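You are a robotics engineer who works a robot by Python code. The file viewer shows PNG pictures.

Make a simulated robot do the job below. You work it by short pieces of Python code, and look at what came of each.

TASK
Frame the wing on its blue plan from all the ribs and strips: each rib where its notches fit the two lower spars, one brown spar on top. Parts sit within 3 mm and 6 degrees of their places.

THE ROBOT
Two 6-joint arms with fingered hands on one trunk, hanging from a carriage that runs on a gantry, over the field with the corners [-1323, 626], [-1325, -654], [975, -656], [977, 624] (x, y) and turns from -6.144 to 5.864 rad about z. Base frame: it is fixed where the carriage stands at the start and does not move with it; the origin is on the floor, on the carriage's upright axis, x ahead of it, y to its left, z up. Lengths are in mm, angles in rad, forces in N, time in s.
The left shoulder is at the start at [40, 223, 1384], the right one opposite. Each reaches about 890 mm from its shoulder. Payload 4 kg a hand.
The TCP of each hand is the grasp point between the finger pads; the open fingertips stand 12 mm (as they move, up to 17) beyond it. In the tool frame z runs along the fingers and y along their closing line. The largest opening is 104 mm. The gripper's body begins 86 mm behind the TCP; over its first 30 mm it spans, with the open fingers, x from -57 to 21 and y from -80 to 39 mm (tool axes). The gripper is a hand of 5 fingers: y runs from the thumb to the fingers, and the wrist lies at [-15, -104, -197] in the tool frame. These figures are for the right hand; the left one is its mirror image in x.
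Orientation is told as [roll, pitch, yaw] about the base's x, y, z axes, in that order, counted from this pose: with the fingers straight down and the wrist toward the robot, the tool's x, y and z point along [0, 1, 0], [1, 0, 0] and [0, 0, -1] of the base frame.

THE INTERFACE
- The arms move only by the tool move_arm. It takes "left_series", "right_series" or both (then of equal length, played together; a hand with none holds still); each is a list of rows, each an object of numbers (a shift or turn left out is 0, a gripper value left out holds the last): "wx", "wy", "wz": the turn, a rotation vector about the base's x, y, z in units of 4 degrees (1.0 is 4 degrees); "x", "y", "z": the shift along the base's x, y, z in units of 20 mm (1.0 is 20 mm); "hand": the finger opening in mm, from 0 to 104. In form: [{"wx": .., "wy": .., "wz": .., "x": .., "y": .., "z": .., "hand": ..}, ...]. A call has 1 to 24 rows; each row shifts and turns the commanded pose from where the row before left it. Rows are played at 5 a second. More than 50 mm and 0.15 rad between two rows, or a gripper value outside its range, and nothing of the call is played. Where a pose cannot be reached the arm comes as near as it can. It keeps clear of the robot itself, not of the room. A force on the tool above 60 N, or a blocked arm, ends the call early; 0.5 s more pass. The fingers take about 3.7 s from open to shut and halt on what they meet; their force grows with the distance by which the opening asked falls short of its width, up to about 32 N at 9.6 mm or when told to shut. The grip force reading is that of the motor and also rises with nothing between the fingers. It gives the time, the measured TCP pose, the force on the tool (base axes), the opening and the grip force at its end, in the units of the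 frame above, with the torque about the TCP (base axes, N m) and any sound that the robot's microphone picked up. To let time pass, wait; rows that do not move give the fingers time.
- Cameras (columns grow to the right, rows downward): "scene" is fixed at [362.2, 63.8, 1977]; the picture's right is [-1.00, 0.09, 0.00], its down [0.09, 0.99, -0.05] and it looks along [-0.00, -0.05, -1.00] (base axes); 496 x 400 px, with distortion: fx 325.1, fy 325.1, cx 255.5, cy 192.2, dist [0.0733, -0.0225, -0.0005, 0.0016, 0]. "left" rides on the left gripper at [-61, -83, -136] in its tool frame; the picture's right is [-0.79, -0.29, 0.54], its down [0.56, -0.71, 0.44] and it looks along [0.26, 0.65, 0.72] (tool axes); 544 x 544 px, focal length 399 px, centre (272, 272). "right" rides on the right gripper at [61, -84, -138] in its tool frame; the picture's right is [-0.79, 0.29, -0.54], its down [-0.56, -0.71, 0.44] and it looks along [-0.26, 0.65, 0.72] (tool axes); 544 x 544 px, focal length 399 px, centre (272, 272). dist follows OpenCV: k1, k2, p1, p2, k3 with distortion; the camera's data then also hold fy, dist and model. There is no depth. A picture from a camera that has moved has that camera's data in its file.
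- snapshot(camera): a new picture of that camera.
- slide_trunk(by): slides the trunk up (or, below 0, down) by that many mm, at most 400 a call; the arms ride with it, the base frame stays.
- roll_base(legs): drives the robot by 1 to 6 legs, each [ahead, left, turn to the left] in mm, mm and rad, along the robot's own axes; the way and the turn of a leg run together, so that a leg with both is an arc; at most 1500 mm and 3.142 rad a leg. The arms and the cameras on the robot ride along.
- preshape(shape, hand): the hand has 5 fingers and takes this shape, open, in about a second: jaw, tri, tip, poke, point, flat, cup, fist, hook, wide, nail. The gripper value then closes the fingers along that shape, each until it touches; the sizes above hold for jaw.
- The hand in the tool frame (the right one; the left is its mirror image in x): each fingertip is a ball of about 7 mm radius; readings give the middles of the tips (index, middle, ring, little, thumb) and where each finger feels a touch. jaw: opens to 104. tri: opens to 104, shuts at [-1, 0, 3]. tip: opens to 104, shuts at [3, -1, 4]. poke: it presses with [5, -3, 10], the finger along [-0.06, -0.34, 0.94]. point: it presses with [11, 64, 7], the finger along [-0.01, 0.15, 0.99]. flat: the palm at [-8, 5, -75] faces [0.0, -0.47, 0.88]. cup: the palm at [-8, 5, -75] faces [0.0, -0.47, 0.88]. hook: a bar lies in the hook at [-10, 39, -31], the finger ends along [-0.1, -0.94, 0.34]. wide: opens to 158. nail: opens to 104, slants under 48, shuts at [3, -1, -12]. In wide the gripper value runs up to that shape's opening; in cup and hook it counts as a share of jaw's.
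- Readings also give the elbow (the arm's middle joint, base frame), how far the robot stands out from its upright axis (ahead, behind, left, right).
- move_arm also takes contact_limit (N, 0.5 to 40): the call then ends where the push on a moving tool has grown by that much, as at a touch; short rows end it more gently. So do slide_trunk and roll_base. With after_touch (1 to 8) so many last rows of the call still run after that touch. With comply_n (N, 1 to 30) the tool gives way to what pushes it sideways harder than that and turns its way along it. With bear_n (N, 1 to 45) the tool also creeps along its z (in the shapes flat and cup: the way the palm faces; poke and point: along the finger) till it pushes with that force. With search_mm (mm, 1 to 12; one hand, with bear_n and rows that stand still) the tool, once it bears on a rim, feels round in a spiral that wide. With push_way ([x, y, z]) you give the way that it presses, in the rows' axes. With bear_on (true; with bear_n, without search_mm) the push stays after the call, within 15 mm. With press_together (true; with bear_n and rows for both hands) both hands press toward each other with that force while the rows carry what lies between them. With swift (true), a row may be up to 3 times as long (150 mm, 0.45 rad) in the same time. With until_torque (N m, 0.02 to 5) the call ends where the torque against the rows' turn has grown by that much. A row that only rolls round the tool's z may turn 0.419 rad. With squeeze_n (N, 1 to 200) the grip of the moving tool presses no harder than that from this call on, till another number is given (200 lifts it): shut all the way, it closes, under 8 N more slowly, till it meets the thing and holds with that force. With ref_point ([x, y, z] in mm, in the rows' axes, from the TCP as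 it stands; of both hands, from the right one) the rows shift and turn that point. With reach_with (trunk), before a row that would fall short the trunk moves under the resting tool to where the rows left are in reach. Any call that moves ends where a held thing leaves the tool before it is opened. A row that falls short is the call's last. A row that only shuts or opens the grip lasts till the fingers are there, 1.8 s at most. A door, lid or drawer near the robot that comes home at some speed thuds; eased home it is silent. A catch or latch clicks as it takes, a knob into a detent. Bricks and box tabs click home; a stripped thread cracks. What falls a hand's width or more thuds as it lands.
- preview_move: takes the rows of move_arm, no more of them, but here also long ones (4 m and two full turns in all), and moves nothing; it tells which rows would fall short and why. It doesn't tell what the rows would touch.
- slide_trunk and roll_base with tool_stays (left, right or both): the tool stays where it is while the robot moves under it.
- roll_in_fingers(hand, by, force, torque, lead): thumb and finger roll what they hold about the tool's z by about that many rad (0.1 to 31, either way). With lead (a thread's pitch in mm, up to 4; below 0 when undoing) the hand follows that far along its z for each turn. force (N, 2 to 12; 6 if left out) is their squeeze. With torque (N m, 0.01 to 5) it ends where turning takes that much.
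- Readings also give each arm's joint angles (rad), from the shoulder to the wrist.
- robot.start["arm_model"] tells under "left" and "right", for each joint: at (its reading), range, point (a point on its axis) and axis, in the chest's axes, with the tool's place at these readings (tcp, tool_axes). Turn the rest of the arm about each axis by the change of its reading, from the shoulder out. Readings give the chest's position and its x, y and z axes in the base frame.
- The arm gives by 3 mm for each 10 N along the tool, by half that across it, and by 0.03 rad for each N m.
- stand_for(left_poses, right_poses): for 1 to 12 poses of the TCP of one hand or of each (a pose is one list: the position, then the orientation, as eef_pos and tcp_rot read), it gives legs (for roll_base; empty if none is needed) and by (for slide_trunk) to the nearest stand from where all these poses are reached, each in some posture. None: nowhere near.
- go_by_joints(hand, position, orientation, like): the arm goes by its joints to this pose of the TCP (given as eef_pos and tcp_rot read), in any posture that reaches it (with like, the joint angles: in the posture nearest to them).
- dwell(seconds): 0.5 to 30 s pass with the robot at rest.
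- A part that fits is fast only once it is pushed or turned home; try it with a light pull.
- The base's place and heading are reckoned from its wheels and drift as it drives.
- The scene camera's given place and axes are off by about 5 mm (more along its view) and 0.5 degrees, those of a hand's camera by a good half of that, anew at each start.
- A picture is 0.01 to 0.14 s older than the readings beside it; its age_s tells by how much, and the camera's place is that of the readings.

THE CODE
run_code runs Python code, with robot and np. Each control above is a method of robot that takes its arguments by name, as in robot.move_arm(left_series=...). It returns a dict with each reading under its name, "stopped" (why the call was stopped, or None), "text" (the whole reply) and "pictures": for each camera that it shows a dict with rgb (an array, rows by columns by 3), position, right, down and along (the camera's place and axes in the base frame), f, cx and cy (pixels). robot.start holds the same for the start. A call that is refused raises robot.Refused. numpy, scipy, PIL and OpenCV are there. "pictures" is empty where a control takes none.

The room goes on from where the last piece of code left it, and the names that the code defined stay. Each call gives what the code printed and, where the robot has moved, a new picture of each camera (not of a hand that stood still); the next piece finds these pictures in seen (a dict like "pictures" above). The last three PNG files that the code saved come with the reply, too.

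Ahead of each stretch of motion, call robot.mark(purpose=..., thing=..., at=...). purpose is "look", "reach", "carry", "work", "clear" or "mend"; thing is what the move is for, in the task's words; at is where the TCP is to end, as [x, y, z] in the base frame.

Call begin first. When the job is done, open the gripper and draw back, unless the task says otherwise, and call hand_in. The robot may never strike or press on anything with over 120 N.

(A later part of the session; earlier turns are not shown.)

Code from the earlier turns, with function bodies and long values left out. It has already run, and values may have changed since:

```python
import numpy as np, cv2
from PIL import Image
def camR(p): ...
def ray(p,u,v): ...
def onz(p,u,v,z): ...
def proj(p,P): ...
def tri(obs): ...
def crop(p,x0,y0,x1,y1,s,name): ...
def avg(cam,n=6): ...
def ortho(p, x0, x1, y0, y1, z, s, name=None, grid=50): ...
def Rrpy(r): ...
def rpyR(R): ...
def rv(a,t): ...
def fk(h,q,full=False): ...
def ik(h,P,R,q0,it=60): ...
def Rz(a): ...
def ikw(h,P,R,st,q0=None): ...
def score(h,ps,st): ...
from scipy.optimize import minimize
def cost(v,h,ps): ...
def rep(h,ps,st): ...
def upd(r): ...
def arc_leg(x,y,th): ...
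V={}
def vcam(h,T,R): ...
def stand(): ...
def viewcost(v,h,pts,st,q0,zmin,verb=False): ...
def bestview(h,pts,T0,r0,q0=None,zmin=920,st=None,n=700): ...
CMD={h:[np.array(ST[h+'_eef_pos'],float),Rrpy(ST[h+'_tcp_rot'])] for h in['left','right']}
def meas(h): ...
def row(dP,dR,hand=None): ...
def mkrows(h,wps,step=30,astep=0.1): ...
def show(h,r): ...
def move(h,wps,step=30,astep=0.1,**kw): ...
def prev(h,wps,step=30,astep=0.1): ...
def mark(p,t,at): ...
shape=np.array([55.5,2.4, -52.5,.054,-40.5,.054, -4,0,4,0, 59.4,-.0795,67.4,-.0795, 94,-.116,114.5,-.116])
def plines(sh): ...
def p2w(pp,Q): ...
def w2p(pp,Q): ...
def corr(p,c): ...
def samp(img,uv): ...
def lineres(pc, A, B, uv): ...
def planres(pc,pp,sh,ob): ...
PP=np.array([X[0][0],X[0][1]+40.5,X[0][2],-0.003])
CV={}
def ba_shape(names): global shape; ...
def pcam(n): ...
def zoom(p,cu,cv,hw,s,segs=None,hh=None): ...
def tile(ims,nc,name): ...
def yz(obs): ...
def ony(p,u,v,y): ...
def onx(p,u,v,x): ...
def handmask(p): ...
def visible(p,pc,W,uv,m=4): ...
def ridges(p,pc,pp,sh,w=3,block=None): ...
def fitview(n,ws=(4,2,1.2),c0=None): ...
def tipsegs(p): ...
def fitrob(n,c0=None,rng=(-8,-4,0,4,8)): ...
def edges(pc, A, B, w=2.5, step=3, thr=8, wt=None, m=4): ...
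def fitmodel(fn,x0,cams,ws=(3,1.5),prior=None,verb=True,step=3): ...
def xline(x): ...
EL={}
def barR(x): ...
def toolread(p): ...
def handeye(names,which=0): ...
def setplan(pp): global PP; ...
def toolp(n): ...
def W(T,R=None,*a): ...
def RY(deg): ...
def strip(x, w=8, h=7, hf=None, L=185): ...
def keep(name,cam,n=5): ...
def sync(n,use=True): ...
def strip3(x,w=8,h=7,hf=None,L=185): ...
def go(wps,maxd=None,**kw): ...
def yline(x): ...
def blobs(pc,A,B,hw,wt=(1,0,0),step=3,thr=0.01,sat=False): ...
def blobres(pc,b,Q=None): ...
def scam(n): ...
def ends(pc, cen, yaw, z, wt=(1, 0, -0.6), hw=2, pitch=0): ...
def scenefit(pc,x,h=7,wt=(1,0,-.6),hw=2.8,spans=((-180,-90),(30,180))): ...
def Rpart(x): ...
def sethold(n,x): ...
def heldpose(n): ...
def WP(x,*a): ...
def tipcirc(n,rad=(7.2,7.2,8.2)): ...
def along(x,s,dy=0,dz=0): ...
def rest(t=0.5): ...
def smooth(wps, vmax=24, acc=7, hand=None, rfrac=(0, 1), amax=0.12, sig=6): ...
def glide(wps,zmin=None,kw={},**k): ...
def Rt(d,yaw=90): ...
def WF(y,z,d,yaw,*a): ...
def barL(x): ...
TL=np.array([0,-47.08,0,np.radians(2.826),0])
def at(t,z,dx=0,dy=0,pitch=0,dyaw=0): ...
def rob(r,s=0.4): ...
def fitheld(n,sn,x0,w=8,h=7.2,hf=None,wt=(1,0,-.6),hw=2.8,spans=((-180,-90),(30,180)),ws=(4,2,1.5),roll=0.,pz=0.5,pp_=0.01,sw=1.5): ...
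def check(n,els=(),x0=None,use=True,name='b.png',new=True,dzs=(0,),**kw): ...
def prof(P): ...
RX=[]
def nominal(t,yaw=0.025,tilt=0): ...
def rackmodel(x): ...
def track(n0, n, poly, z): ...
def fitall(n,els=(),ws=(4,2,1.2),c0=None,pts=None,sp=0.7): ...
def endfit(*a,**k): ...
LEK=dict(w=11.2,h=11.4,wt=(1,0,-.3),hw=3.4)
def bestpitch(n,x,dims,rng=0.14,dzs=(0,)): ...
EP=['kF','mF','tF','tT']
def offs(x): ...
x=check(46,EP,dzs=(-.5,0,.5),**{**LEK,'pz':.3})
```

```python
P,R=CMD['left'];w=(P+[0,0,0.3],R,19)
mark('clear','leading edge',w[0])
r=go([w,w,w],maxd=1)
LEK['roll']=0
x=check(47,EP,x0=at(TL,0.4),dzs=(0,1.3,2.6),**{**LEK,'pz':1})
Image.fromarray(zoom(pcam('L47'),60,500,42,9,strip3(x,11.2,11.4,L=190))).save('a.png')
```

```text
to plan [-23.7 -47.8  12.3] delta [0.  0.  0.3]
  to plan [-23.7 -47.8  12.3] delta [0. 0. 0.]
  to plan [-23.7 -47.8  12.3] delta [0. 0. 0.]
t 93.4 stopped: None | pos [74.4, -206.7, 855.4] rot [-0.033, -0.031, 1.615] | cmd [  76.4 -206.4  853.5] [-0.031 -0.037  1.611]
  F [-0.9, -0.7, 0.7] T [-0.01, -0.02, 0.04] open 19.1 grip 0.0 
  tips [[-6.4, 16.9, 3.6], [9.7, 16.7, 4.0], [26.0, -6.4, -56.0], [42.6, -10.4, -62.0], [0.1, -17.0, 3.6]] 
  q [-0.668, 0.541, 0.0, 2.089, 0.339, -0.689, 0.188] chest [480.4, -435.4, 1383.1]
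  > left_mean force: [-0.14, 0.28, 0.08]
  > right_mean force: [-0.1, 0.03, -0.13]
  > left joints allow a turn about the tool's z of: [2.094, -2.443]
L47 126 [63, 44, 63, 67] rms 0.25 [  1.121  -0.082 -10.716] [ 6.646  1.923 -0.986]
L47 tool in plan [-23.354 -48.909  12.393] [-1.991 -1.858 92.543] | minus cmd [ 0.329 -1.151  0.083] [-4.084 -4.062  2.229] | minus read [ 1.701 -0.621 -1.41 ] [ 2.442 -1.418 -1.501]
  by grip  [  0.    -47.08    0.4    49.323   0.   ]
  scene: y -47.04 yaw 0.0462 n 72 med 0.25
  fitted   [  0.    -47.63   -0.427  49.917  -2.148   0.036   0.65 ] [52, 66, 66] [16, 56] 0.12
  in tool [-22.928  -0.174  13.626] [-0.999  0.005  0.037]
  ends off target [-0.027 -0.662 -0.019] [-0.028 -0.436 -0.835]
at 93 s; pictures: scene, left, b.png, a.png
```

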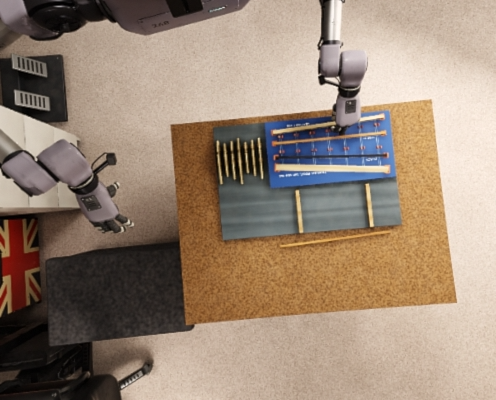

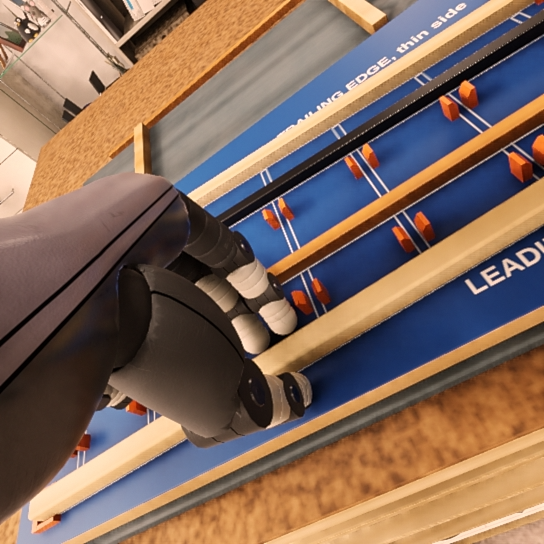

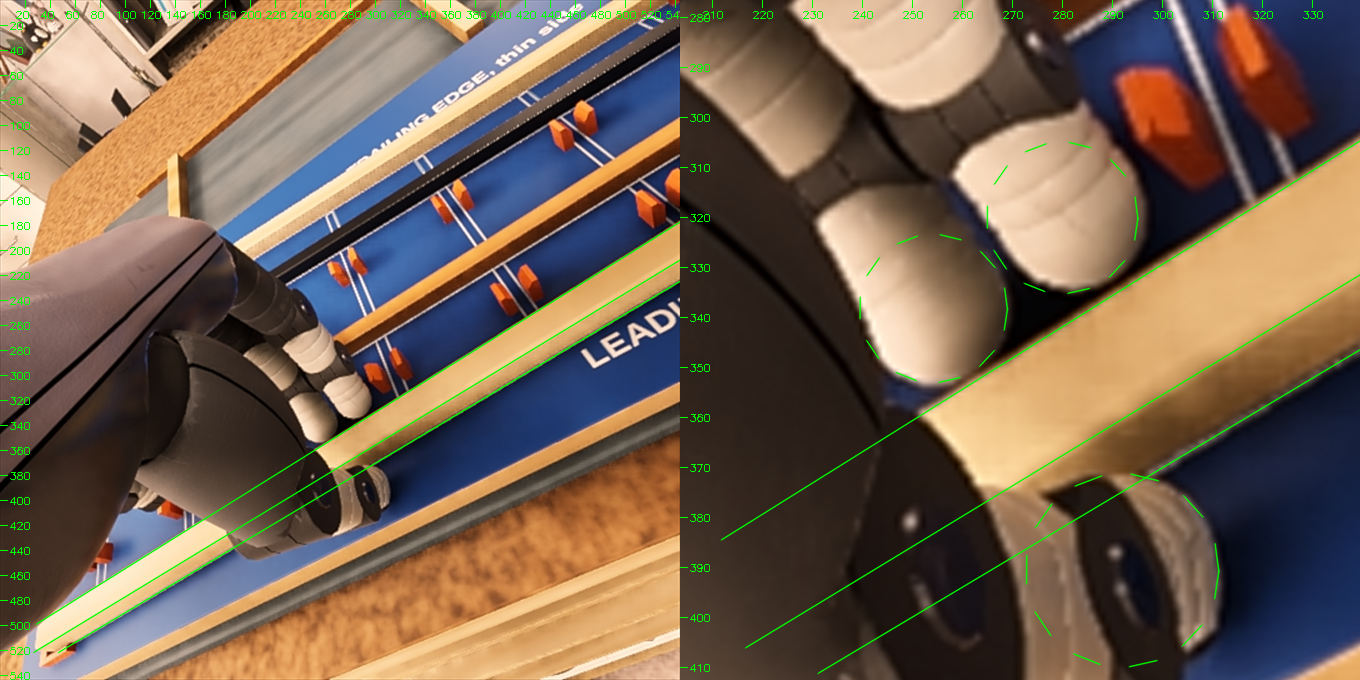

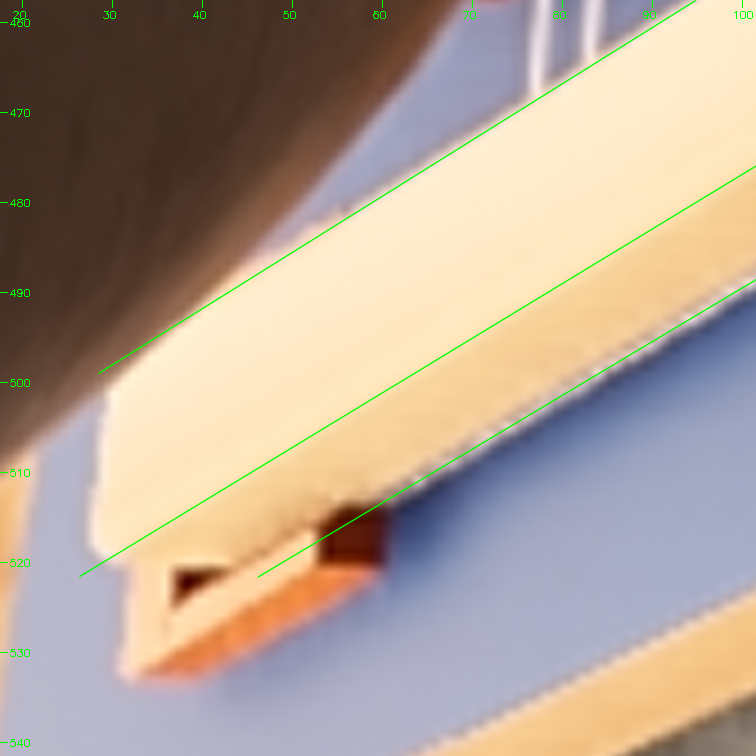

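```python
xl_=fitmodel(lambda x:strip3([0,x[0],0,x[1],0],11.2,11.7)[:1],[-47.3,TL[3]],[pcam('L47')],ws=(2,1.5));EL['lF'],EL['lN'],EL['lT']=strip3([0,xl_[0],0,xl_[1],0],11.2,11.7)
RP=[(p2w(PP,[x_,y_,z_]),RY(-1.5)) for x_,y_,z_ in[(-165,25,22),(-165,25,55),(0,22,60),(165,18,20),(240,35,55),(386,38,8),(386,38,55)]]
def ikw(h,P,R,st,q0=None):
    x,y,th,z=st; M=Rz(th).T
    if q0 is None: q0=[0.0,0.5,0,1.6,0.9,-1.3,-1]
    return ik(h,M@(np.array(P,float)-[x,y,z]),M@R,q0,40)
for v0 in([4.2,-6.0,5.9],[5,-5.5,7]):
    v0=np.array(v0);r_=minimize(lambda v:cost(np.r_[v,13.83],'left',RP)+5*max(0,-6.15-v[1]),v0,method='Nelder-Mead',options=dict(maxfev=150,initial_simplex=np.vstack([v0,v0+0.3*np.eye(3)])))
    v=r_.x;stB=(v[0]*100,v[1]*100,v[2]*0.2,1383);rep('left',RP,stB)
```

```text
fit [-48.068   0.049] n [53] med 0.04
left [ 428.089 -614.999] 66.81393692850989 1383
   [ -64.798 -133.456  863.152] [-0.136  1.09   0.     0.937  1.892 -1.39  -1.983] 0.0 0.62 0.14
   [ -64.798 -133.456  896.152] [-0.294  1.219  0.     1.069  2.069 -1.314 -1.941] 0.0 0.69 0.14
   [ 100.197 -136.707  901.152] [-0.466  1.253  0.     1.691  1.913 -0.935 -1.443] 0.0 0.69 0.16
   [ 265.191 -140.958  861.152] [-0.147  0.591  0.     1.83   1.154 -1.324 -1.101] 0.0 0.68 0.36
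   [ 340.217 -124.072  896.152] [ 0.009  0.373  0.     1.876  0.949 -1.529 -1.005] 0.0 0.48 0.38
   [ 486.221 -121.293  849.152] [ 0.196 -0.083  0.     1.564  0.512 -1.502 -1.155] 0.0 0.32 0.47
   [ 486.221 -121.293  896.152] [ 0.205 -0.094  0.     1.7    0.501 -1.63  -1.084] 0.0 0.31 0.45
left [ 427.949 -615.   ] 66.8104074166281 1383
   [ -64.798 -133.456  863.152] [-0.137  1.09   0.     0.938  1.892 -1.39  -1.983] 0.0 0.62 0.14
   [ -64.798 -133.456  896.152] [-0.295  1.219  0.     1.07   2.07  -1.314 -1.941] 0.0 0.69 0.14
   [ 100.197 -136.707  901.152] [-0.466  1.252  0.     1.691  1.913 -0.934 -1.442] 0.0 0.69 0.16
   [ 265.191 -140.958  861.152] [-0.147  0.591  0.     1.83   1.153 -1.324 -1.101] 0.0 0.68 0.36
   [ 340.217 -124.072  896.152] [ 0.01   0.372  0.     1.876  0.949 -1.529 -1.005] 0.0 0.48 0.38
   [ 486.221 -121.293  849.152] [ 0.196 -0.083  0.     1.563  0.512 -1.502 -1.155] 0.0 0.32 0.47
   [ 486.221 -121.293  896.152] [ 0.205 -0.094  0.     1.7    0.5   -1.629 -1.084] 0.0 0.31 0.45
at 93 s; pictures: none, as the robot has not moved
```

```python
ps=[[float(a_) for a_ in list(P)+list(rpyR(R))] for P,R in RP]
for sub in(ps,ps[2:],ps[:5]):
    print(robot.stand_for(left_poses=sub)['text'].replace('\n',' '))
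print(arc_leg(*stB[:3]))
# joint path along the carry
q=np.array([0.2,-0.09,0,1.7,.5,-1.63,-1.08])
for x_ in range(386,-170,-50):
    q,e,m,s_,el=ikw('left',p2w(PP,[x_,28,55]),RY(-1.5),stB,q);print(x_,q,round(e,4),round(s_,2),el.round())
```

```text
legs: [[-75.0, 150.0, 0.0], [0.0, 0.0, -0.524]] by: 0.0
legs: [[0.0, -75.0, 0.0]] by: 0.0
legs: [[150.0, 0.0, 0.0]] by: 0.0
[-187.50703665395864, 31.681534314912806, -0.5859384159810008]
386 [ 0.18  -0.109  0.     1.733  0.486 -1.638 -1.085] 0.0 0.44 [ 131.  186. -331.]
336 [ 0.119  0.036  0.     1.814  0.63  -1.64  -1.051] 0.0 0.42 [ 111.  235. -338.]
286 [ 0.054  0.203  0.     1.87   0.791 -1.601 -1.017] 0.0 0.4 [  88.  292. -335.]
236 [-0.017  0.387  0.     1.901  0.96  -1.518 -0.996] 0.0 0.38 [  65.  353. -319.]
186 [-0.096  0.58   0.     1.904  1.131 -1.4   -1.005] 0.0 0.35 [  43.  412. -289.]
136 [-0.182  0.772  0.     1.88   1.308 -1.264 -1.054] 0.0 0.3 [  25.  463. -248.]
86 [-0.272  0.953  0.     1.827  1.499 -1.131 -1.151] 0.0 0.26 [  16.  503. -200.]
36 [-0.359  1.109  0.     1.743  1.706 -1.029 -1.301] 0.0 0.21 [  15.  531. -154.]
-14 [-0.425  1.221  0.     1.624  1.91  -0.992 -1.487] 0.0 0.18 [  19.  546. -120.]
-64 [-0.447  1.272  0.     1.473  2.057 -1.037 -1.667] 0.0 0.16 [  23.  552. -104.]
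-114 [-0.404  1.263  0.     1.292  2.107 -1.153 -1.811] 0.0 0.16 [  27.  551. -108.]
-164 [-0.273  1.209  0.     1.063  2.05  -1.325 -1.934] 0.0 0.14 [  36.  545. -125.]
at 93 s; pictures: scene
```

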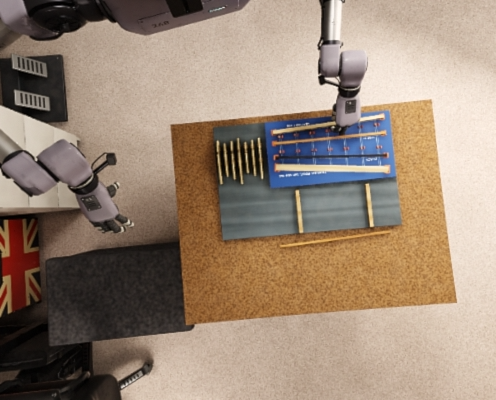

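```python
stB=(405,-606,np.radians(66),1383);rep('left',RP[::3]+RP[1:2],stB)
P,R=CMD['left']
w=W([-5,-10,75],RY(78))
mark('clear','leading edge',w[0])
r=glide([(P+[0,0,30],R),w],zmin=12,rfrac=(.25,1),acc=8)
leg=arc_leg(*stB[:3]);s0=stand()
mark('reach','ribs',Rz(stB[2]-s0[2])@(CMD['left'][0]-[s0[0],s0[1],0])+[stB[0],stB[1],0])
r=upd(robot.roll_base(legs=[leg]));print(r['text'])
```

```text
left [ 405 -606] 66.0 1383
   [ -64.798 -133.456  863.152] [-0.326  1.158  0.     1.11   2.031 -1.245 -1.93 ] 0.0001 0.76 0.16
   [ 265.191 -140.958  861.152] [-0.163  0.54   0.     1.875  1.091 -1.335 -1.062] 0.0 0.64 0.36
   [ 486.221 -121.293  896.152] [ 0.2   -0.15   0.     1.7    0.441 -1.62  -1.082] 0.0 0.25 0.45
   [ -64.798 -133.456  896.152] [-0.493  1.312  0.     1.208  2.239 -1.153 -1.939] 0.0 0.62 0.14
  7 rows [[-23.4, -48.9, 16.8], [-22.1, -46.2, 43.3], [-10.2, -21.0, 65.8], [-5.0, -10.0, 75.0]]
t 95.3 stopped: None | pos [93.2, -168.4, 919.0] rot [0.002, -0.004, 1.356] | cmd [  94.8 -167.5  916.1] [ 0.005 -0.003  1.358]
  F [0.1, 0.3, 0.4] T [0.0, -0.03, 0.0] open 19.1 grip 0.1 
  tips [[-6.4, 16.9, 3.6], [9.7, 16.7, 4.0], [26.0, -6.4, -56.0], [42.6, -10.4, -62.0], [0.1, -17.0, 3.6]] 
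  q [-0.552, 0.654, 0.0, 2.25, 0.543, -0.939, 0.002] chest [480.4, -435.4, 1383.1]
  > left joints allow a turn about the tool's z of: [1.571, -2.443]
clock: 97.5
left_eef_pos: [230.2, -170.7, 918.7]
left_tcp_rot: [0.002, -0.003, 0.77]
left_contact_force: [-0.3, 0.0, 0.0]
left_torque: [-0.01, -0.02, 0.02]
left_opening: 19.1
left_finger_force: 0.1
left_shape: tri
left_fingertips: [[-6.4, 16.9, 3.6], [9.7, 16.7, 4.0], [26.0, -6.4, -56.0], [42.6, -10.4, -62.0], [0.1, -17.0, 3.6]]
left_joint angles: [-0.553, 0.66, 0.0, 2.25, 0.543, -0.934, 0.005]
left_elbow: [-21.2, -501.8, 1137.8]
right_eef_pos: [870.7, -372.7, 1057.8]
right_tcp_rot: [0.001, 0.0, 1.159]
right_contact_force: [0.2, -0.6, 0.0]
right_torque: [-0.01, 0.01, 0.0]
right_opening: 103.4
right_finger_force: 0.1
right_shape: jaw
right_fingertips: [[10.8, 57.6, 2.4], [-9.2, 59.3, 4.1], [-30.6, 59.0, -0.4], [-54.7, 54.5, -17.7], [-0.4, -60.3, 3.0]]
right_joint angles: [-0.147, 1.225, 0.0, 2.203, -2.318, 1.122, -2.478]
right_elbow: [929.2, -776.1, 1264.7]
trunk travel left (down, up): [-717.0, 83.0]
robot x, y, heading: [402.7, -607.3, 1.16]
stands out: [475.0, 147.0, 511.0, 626.0]
chest position: [405.1, -607.4, 1384.1]
chest axes: [[0.3989, 0.917, -0.0001], [-0.917, 0.3989, 0.0], [0.0, 0.0001, 1.0]]
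at 97 s; pictures: scene, right, left
```

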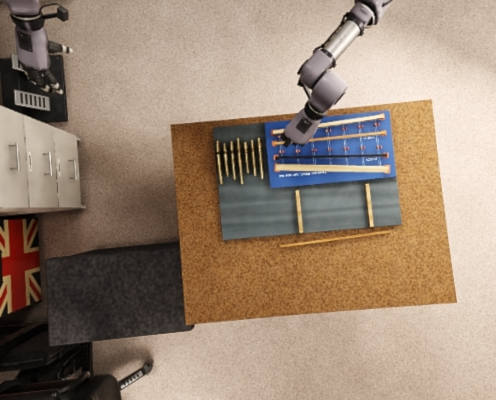

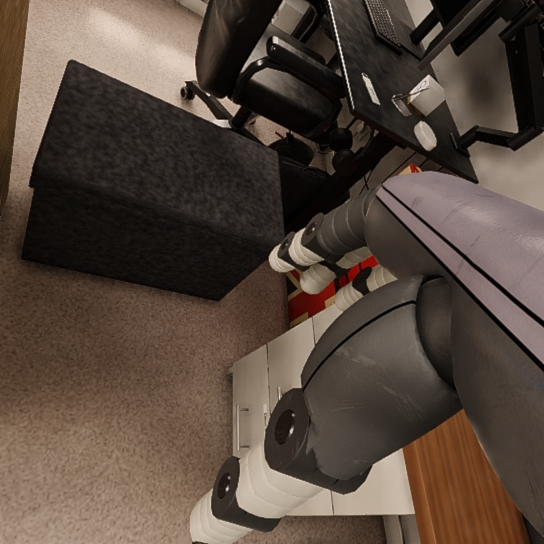

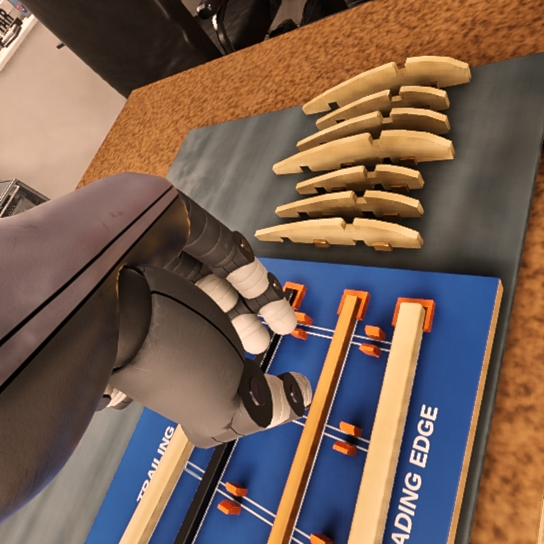

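```python
keep('L48','left');keep('S48','scene',8)
t=toolread(V['L48']);CMD['left']=[t[0]+[1,0,-2],t[1]];V['L48']['cmd']=[c.copy() for c in CMD['left']]
xr_=fitmodel(lambda x:yline([x[0],0]),[214.7],[pcam('L3')],ws=(2,1.5));EL['planR']=([xr_[0],-72,0],[xr_[0],148,0])
EP=['kF','mF','tF','tT','lF','planR']
fitall('L48',EP,ws=(5,3,2,1.2),sp=3);sync('L48',False)
c=pcam('L48')
Image.fromarray(zoom(c,272,272,272,2,list(plines(shape)[8:])+[EL[e] for e in EP])).save('a.png')
Image.fromarray(zoom(c,362,153,120,6,hh=105)).save('b.png')
```

```text
fit [214.253] n [17] med 0.1
L48 77 [17, 37, 22, 20, 39, 48] rms 0.23 [ 1.322 -2.978 -9.278] [3.856 2.407 1.822]
L48 tool in plan [133.095 -10.962  75.347] [ 0.244 -0.003 44.203] | minus cmd [2.009 0.365 0.398] [ 0.143  2.141 -1.211] | minus read [ 3.009  0.366 -1.602] [ 0.143  2.141 -1.211]
at 97 s; pictures: a.png, b.png
```

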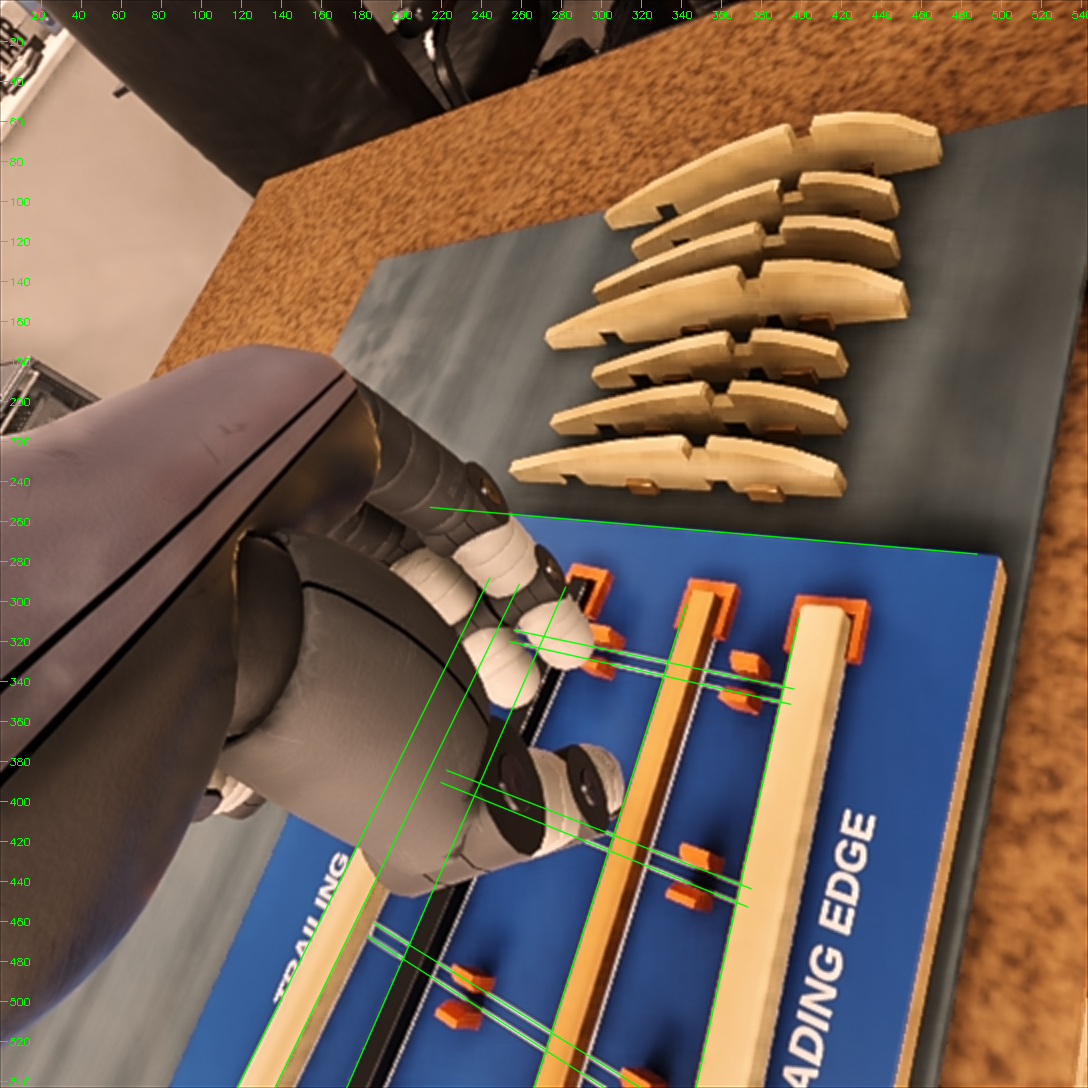

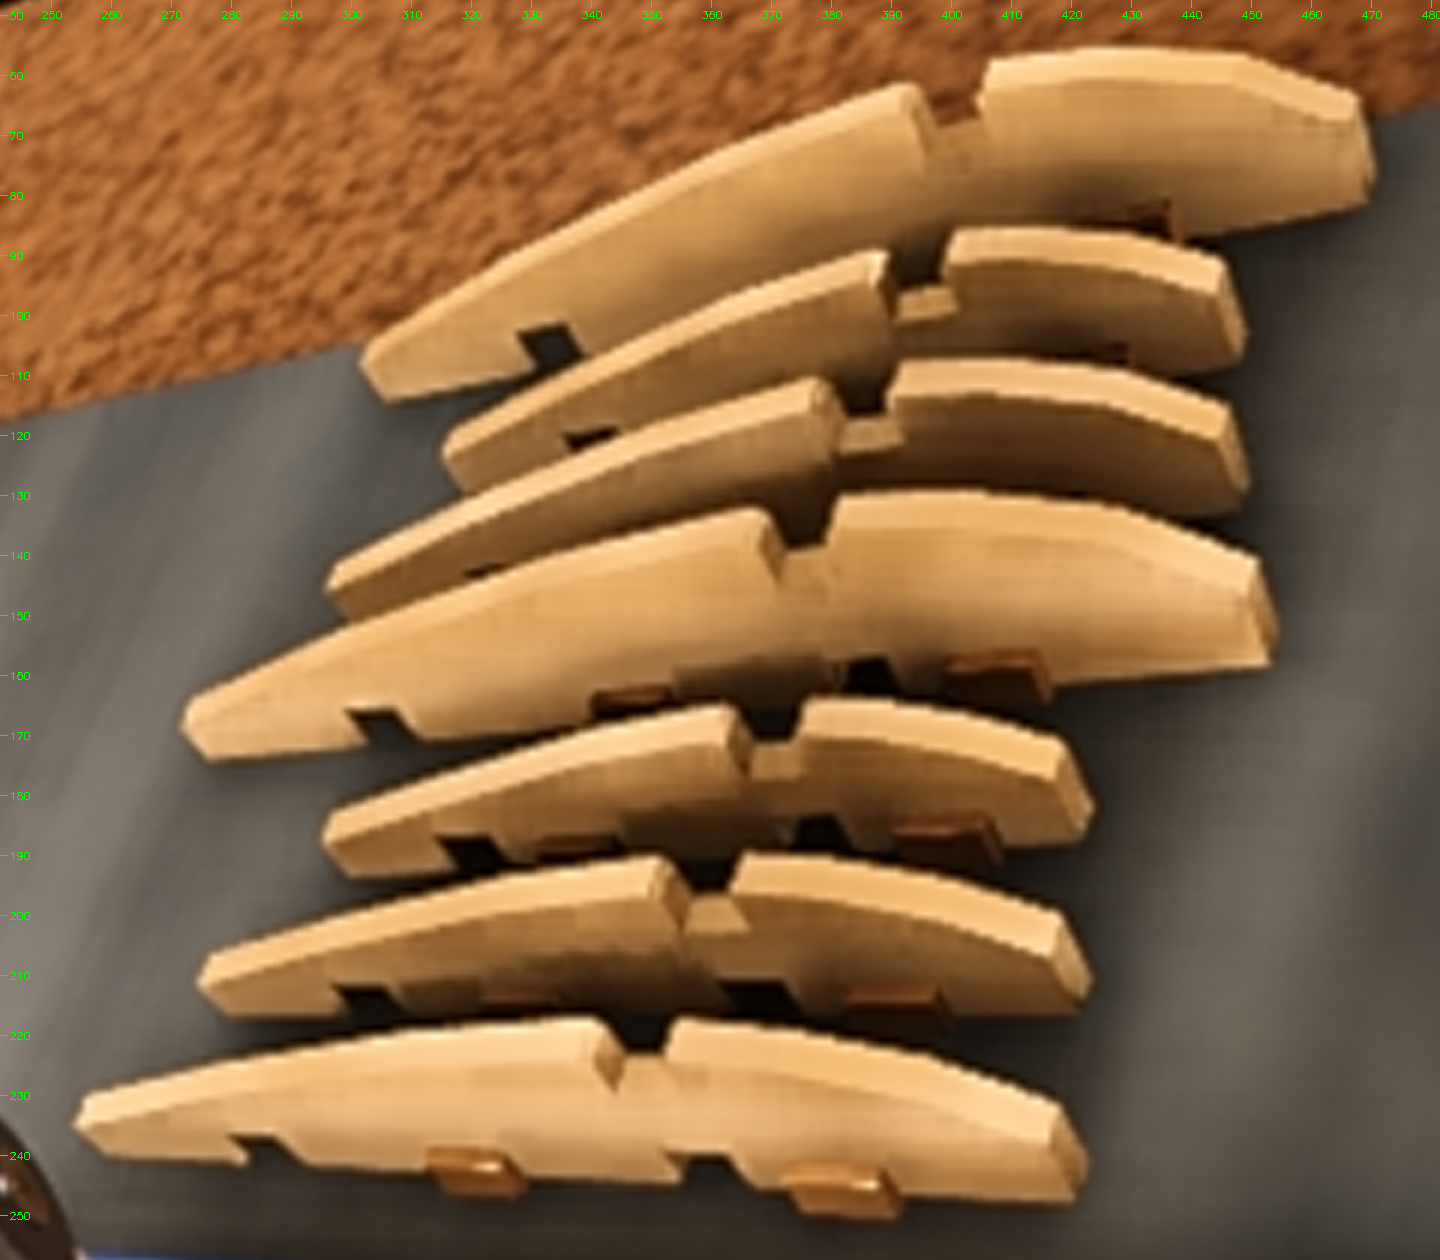

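```python
def side(pc,x,y0,y1,z0,z1,s,marks=True):
    ys=np.arange(y1,y0,-1/s);zs=np.arange(z1,z0,-1/s);Y,Z=np.meshgrid(ys,zs)
    uv=proj(pc,np.c_[np.full(Y.size,x),Y.ravel(),Z.ravel()]).astype(np.float32)
    im=np.ascontiguousarray(np.clip(cv2.remap(np.array(pc['rgb'],np.float32),uv[:,0].reshape(Y.shape),uv[:,1].reshape(Y.shape),cv2.INTER_CUBIC),0,255).astype(np.uint8))
    if marks:
        for y in range(int(np.ceil(y0/10)*10),int(y1),10):
            c=int(round((y1-y)*s));cv2.putText(im,str(y),(c-8,10),0,0.35,(0,255,0))
            for z in range(int(np.ceil(z0/10)*10),int(z1),10):cv2.circle(im,(c,int(round((z1-z)*s))),1,(0,255,0),-1)
        for z in range(int(np.ceil(z0/10)*10),int(z1),10):cv2.putText(im,str(z),(0,int((z1-z)*s)+4),0,0.35,(0,255,0))
    return im
sync('L48')
w=W([235,38,62],RY(-1.5))
prev('left',smooth([w],vmax=22))
mark('reach','rib for station 2',W([385,38,10])[0])
r=glide([w],vmax=22,zmin=55,hand=13)
keep('L49','left');fitall('L49',EP,ws=(5,3,2,1.2),sp=2,c0=CV['L48']);sync('L49')
c=pcam('L49')
Image.fromarray(zoom(c,272,272,272,2.4,list(plines(shape)[8:])+[EL[e] for e in EP])).save('a.png')
Image.fromarray(np.vstack([np.hstack([side(pcam(n),x_-2.25,-40,135,-18,22,4.5) for n in('L48','L49')]) for x_ in RX])).save('b.png')
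```

```text
L48 tool in plan [133.095 -10.962  75.347] [ 0.244 -0.003 44.203] | minus cmd [2.009 0.365 0.398] [ 0.143  2.141 -1.211] | minus read [ 3.009  0.366 -1.602] [ 0.143  2.141 -1.211]
14 rows: every row is in reach
left fingertips at the last pose, as now bent (base frame): [[349.0, -129.0, 902.0], [350.0, -112.0, 902.0], [326.0, -95.0, 962.0], [323.0, -79.0, 968.0], [315.0, -121.0, 903.0]]
  10 rows [[136.2, -9.5, 74.9], [170.0, 6.8, 70.5], [212.2, 27.0, 65.0], [235.0, 38.0, 62.0]]
t 100.0 stopped: None | pos [333.2, -122.3, 906.6] rot [-0.002, -0.004, -0.03] | cmd [ 333.2 -121.4  902.8] [-0.    -0.002 -0.026]
  F [0.9, -0.9, 0.9] T [-0.02, -0.02, 0.0] open 11.2 grip 0.0 
  tips [[-6.9, 12.9, 4.0], [10.5, 13.8, 4.3], [26.2, -6.4, -54.3], [42.6, -10.4, -62.0], [0.2, -14.6, 3.5]] 
  q [0.009, 0.335, 0.0, 1.915, 0.918, -1.559, -0.979] chest [404.8, -607.8, 1384.1]
  > left joints allow a turn about the tool's z of: [0.698, -1.571]
L49 30 [3, 12, 1, 3, 70] rms 0.18 [-0.332 -2.55  -7.271] [3.44  2.088 1.728]
L49 tool in plan [236.463  37.278  61.233] [-0.058 -0.089 -1.636] | minus cmd [ 3.472 -0.358 -0.369] [-0.9    0.614 -3.592] | minus read [ 3.487  0.2   -2.964] [ 1.14   1.21  -1.017]
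at 100 s; pictures: scene, left, a.png, b.png
```

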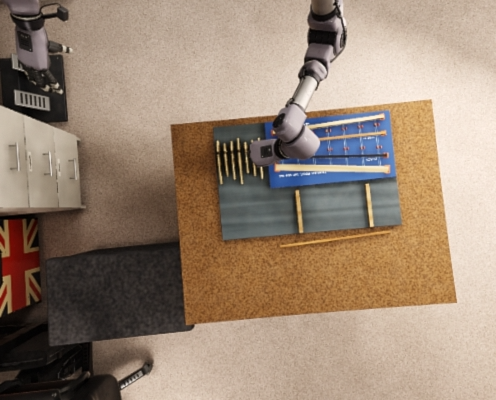

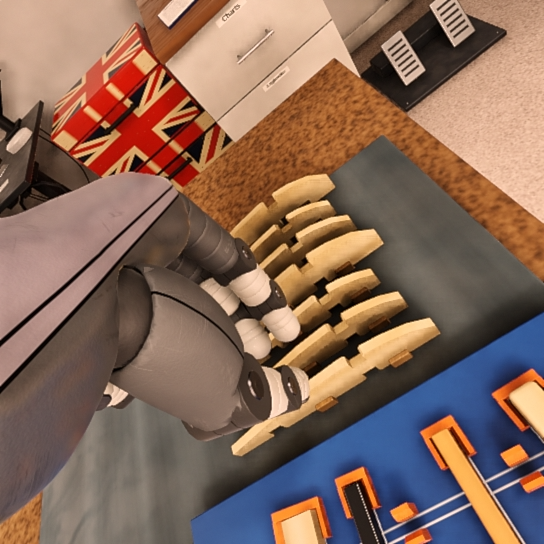

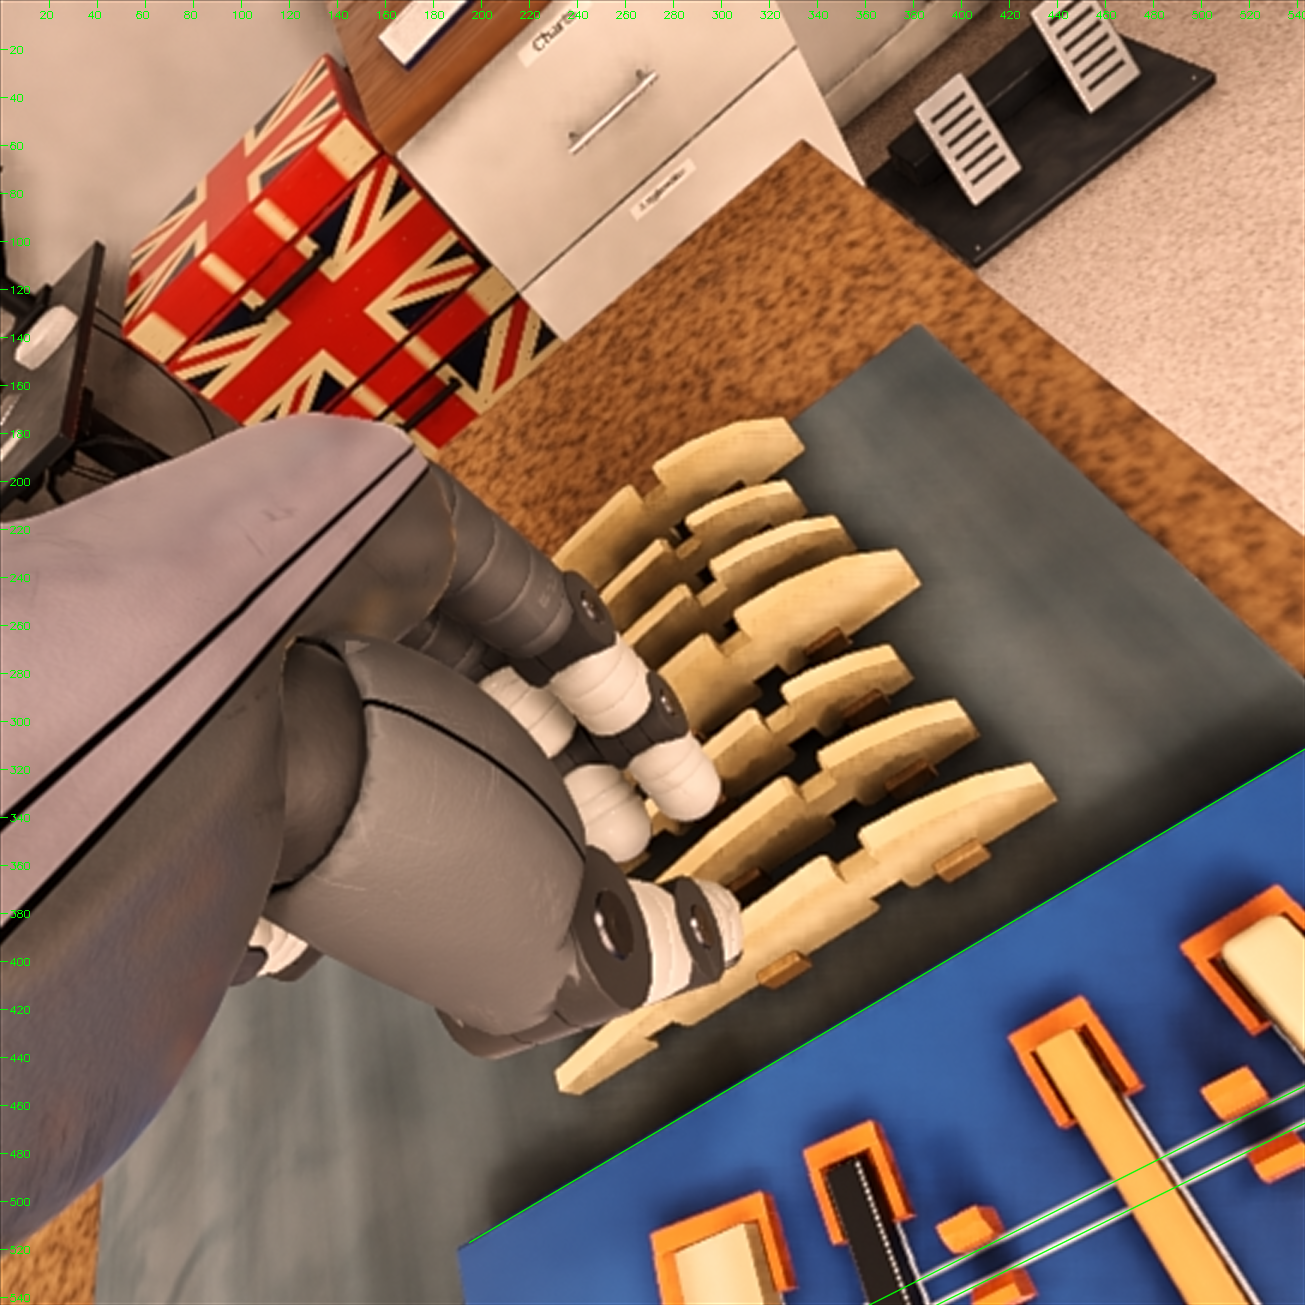

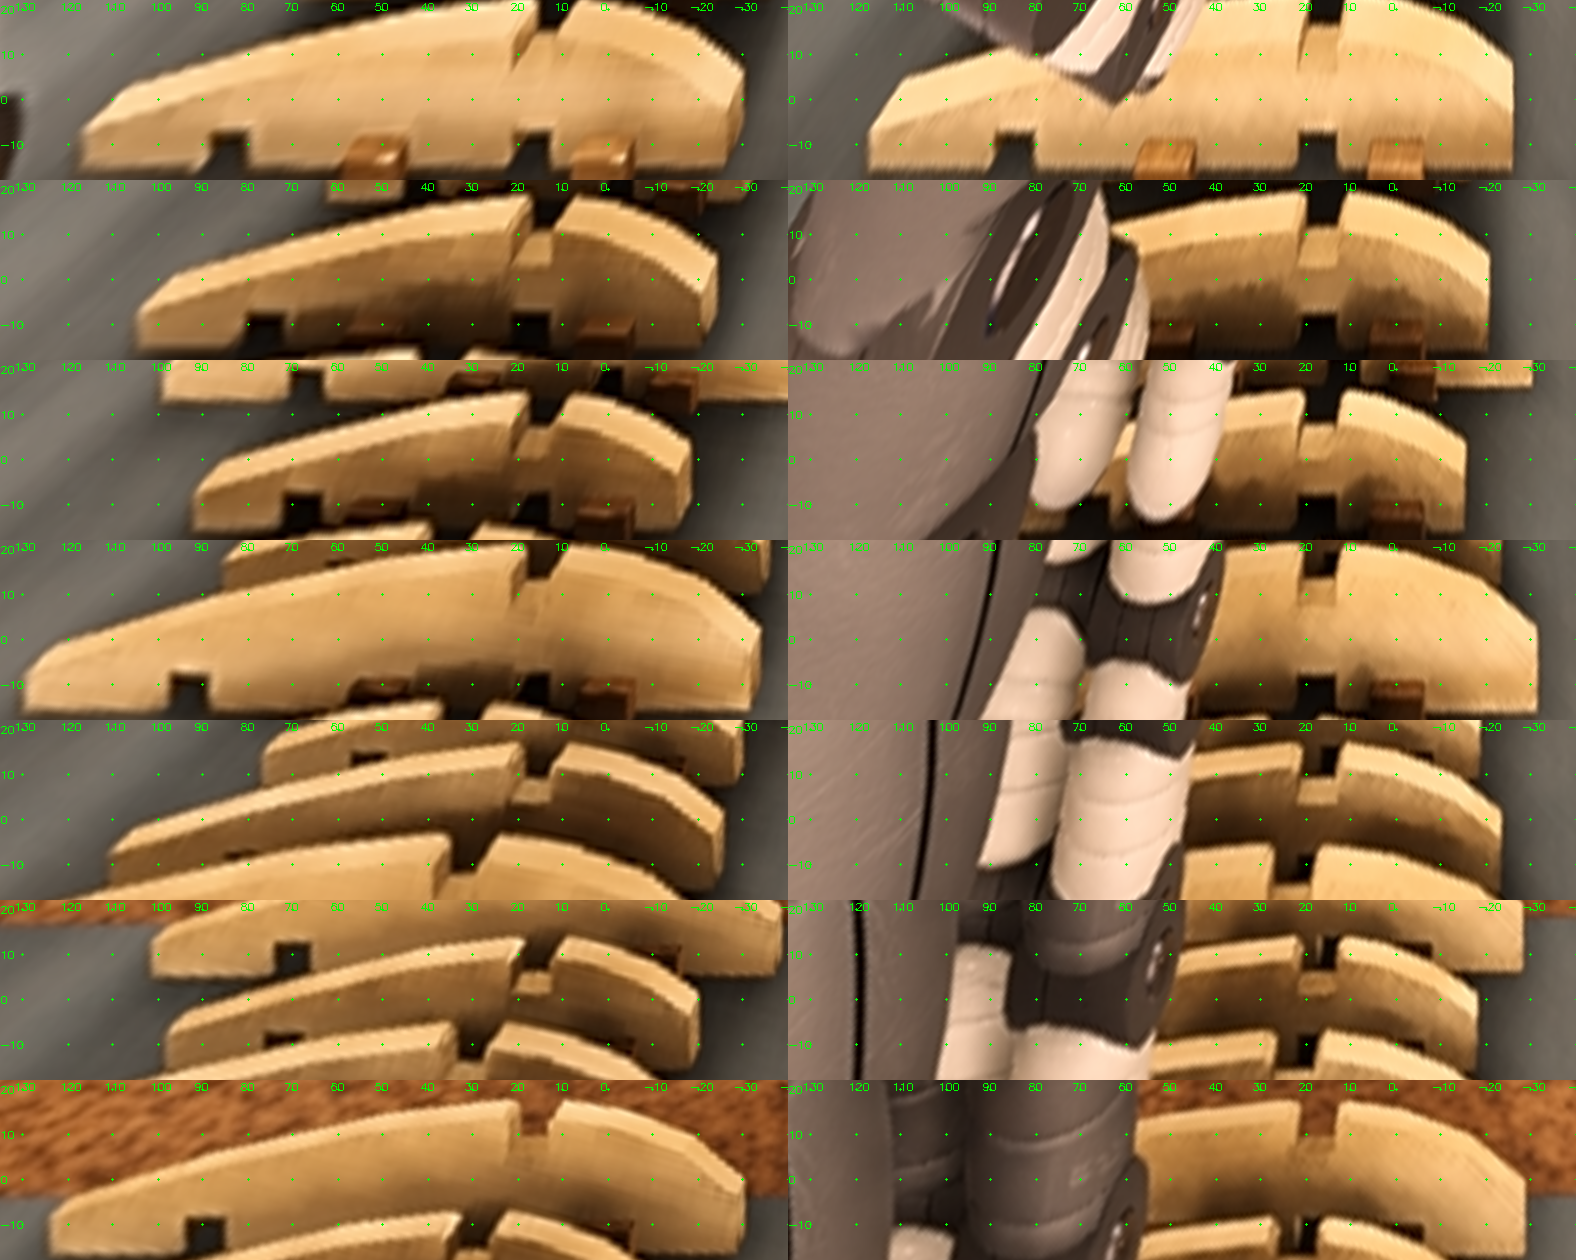

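```python
c8_,c9_=pcam('L48'),pcam('L49')
print(tri([(c8_,421,247.6),(c9_,439.7,332.3)]),tri([(c8_,258,239.8),(c9_,240,455)]),tri([(c8_,453.5,158.3),(c9_,382.7,242)]),tri([(c8_,469.7,81),(c9_,334.3,186)]),tri([(c8_,421.7,216.3),(c9_,407,305.3)]))
Image.fromarray(np.vstack([side(c9_,236.9,-32,122,-18,26,10),side(c8_,236.9,-32,122,-18,26,10),side(c8_,309,-32,122,-18,26,10)])).save('b.png')
```

```text
(array([238.053, -25.861, -15.511]), [0.06, 0.06]) (array([236.776, 115.777, -12.534]), [0.29, 0.29]) (array([311.471, -31.35 , -16.865]), [0.25, 0.25]) (array([384.511, -28.434, -17.132]), [0.0, 0.0]) (array([263.181, -20.089, -16.976]), [0.06, 0.06])
at 100 s; pictures: b.png
```

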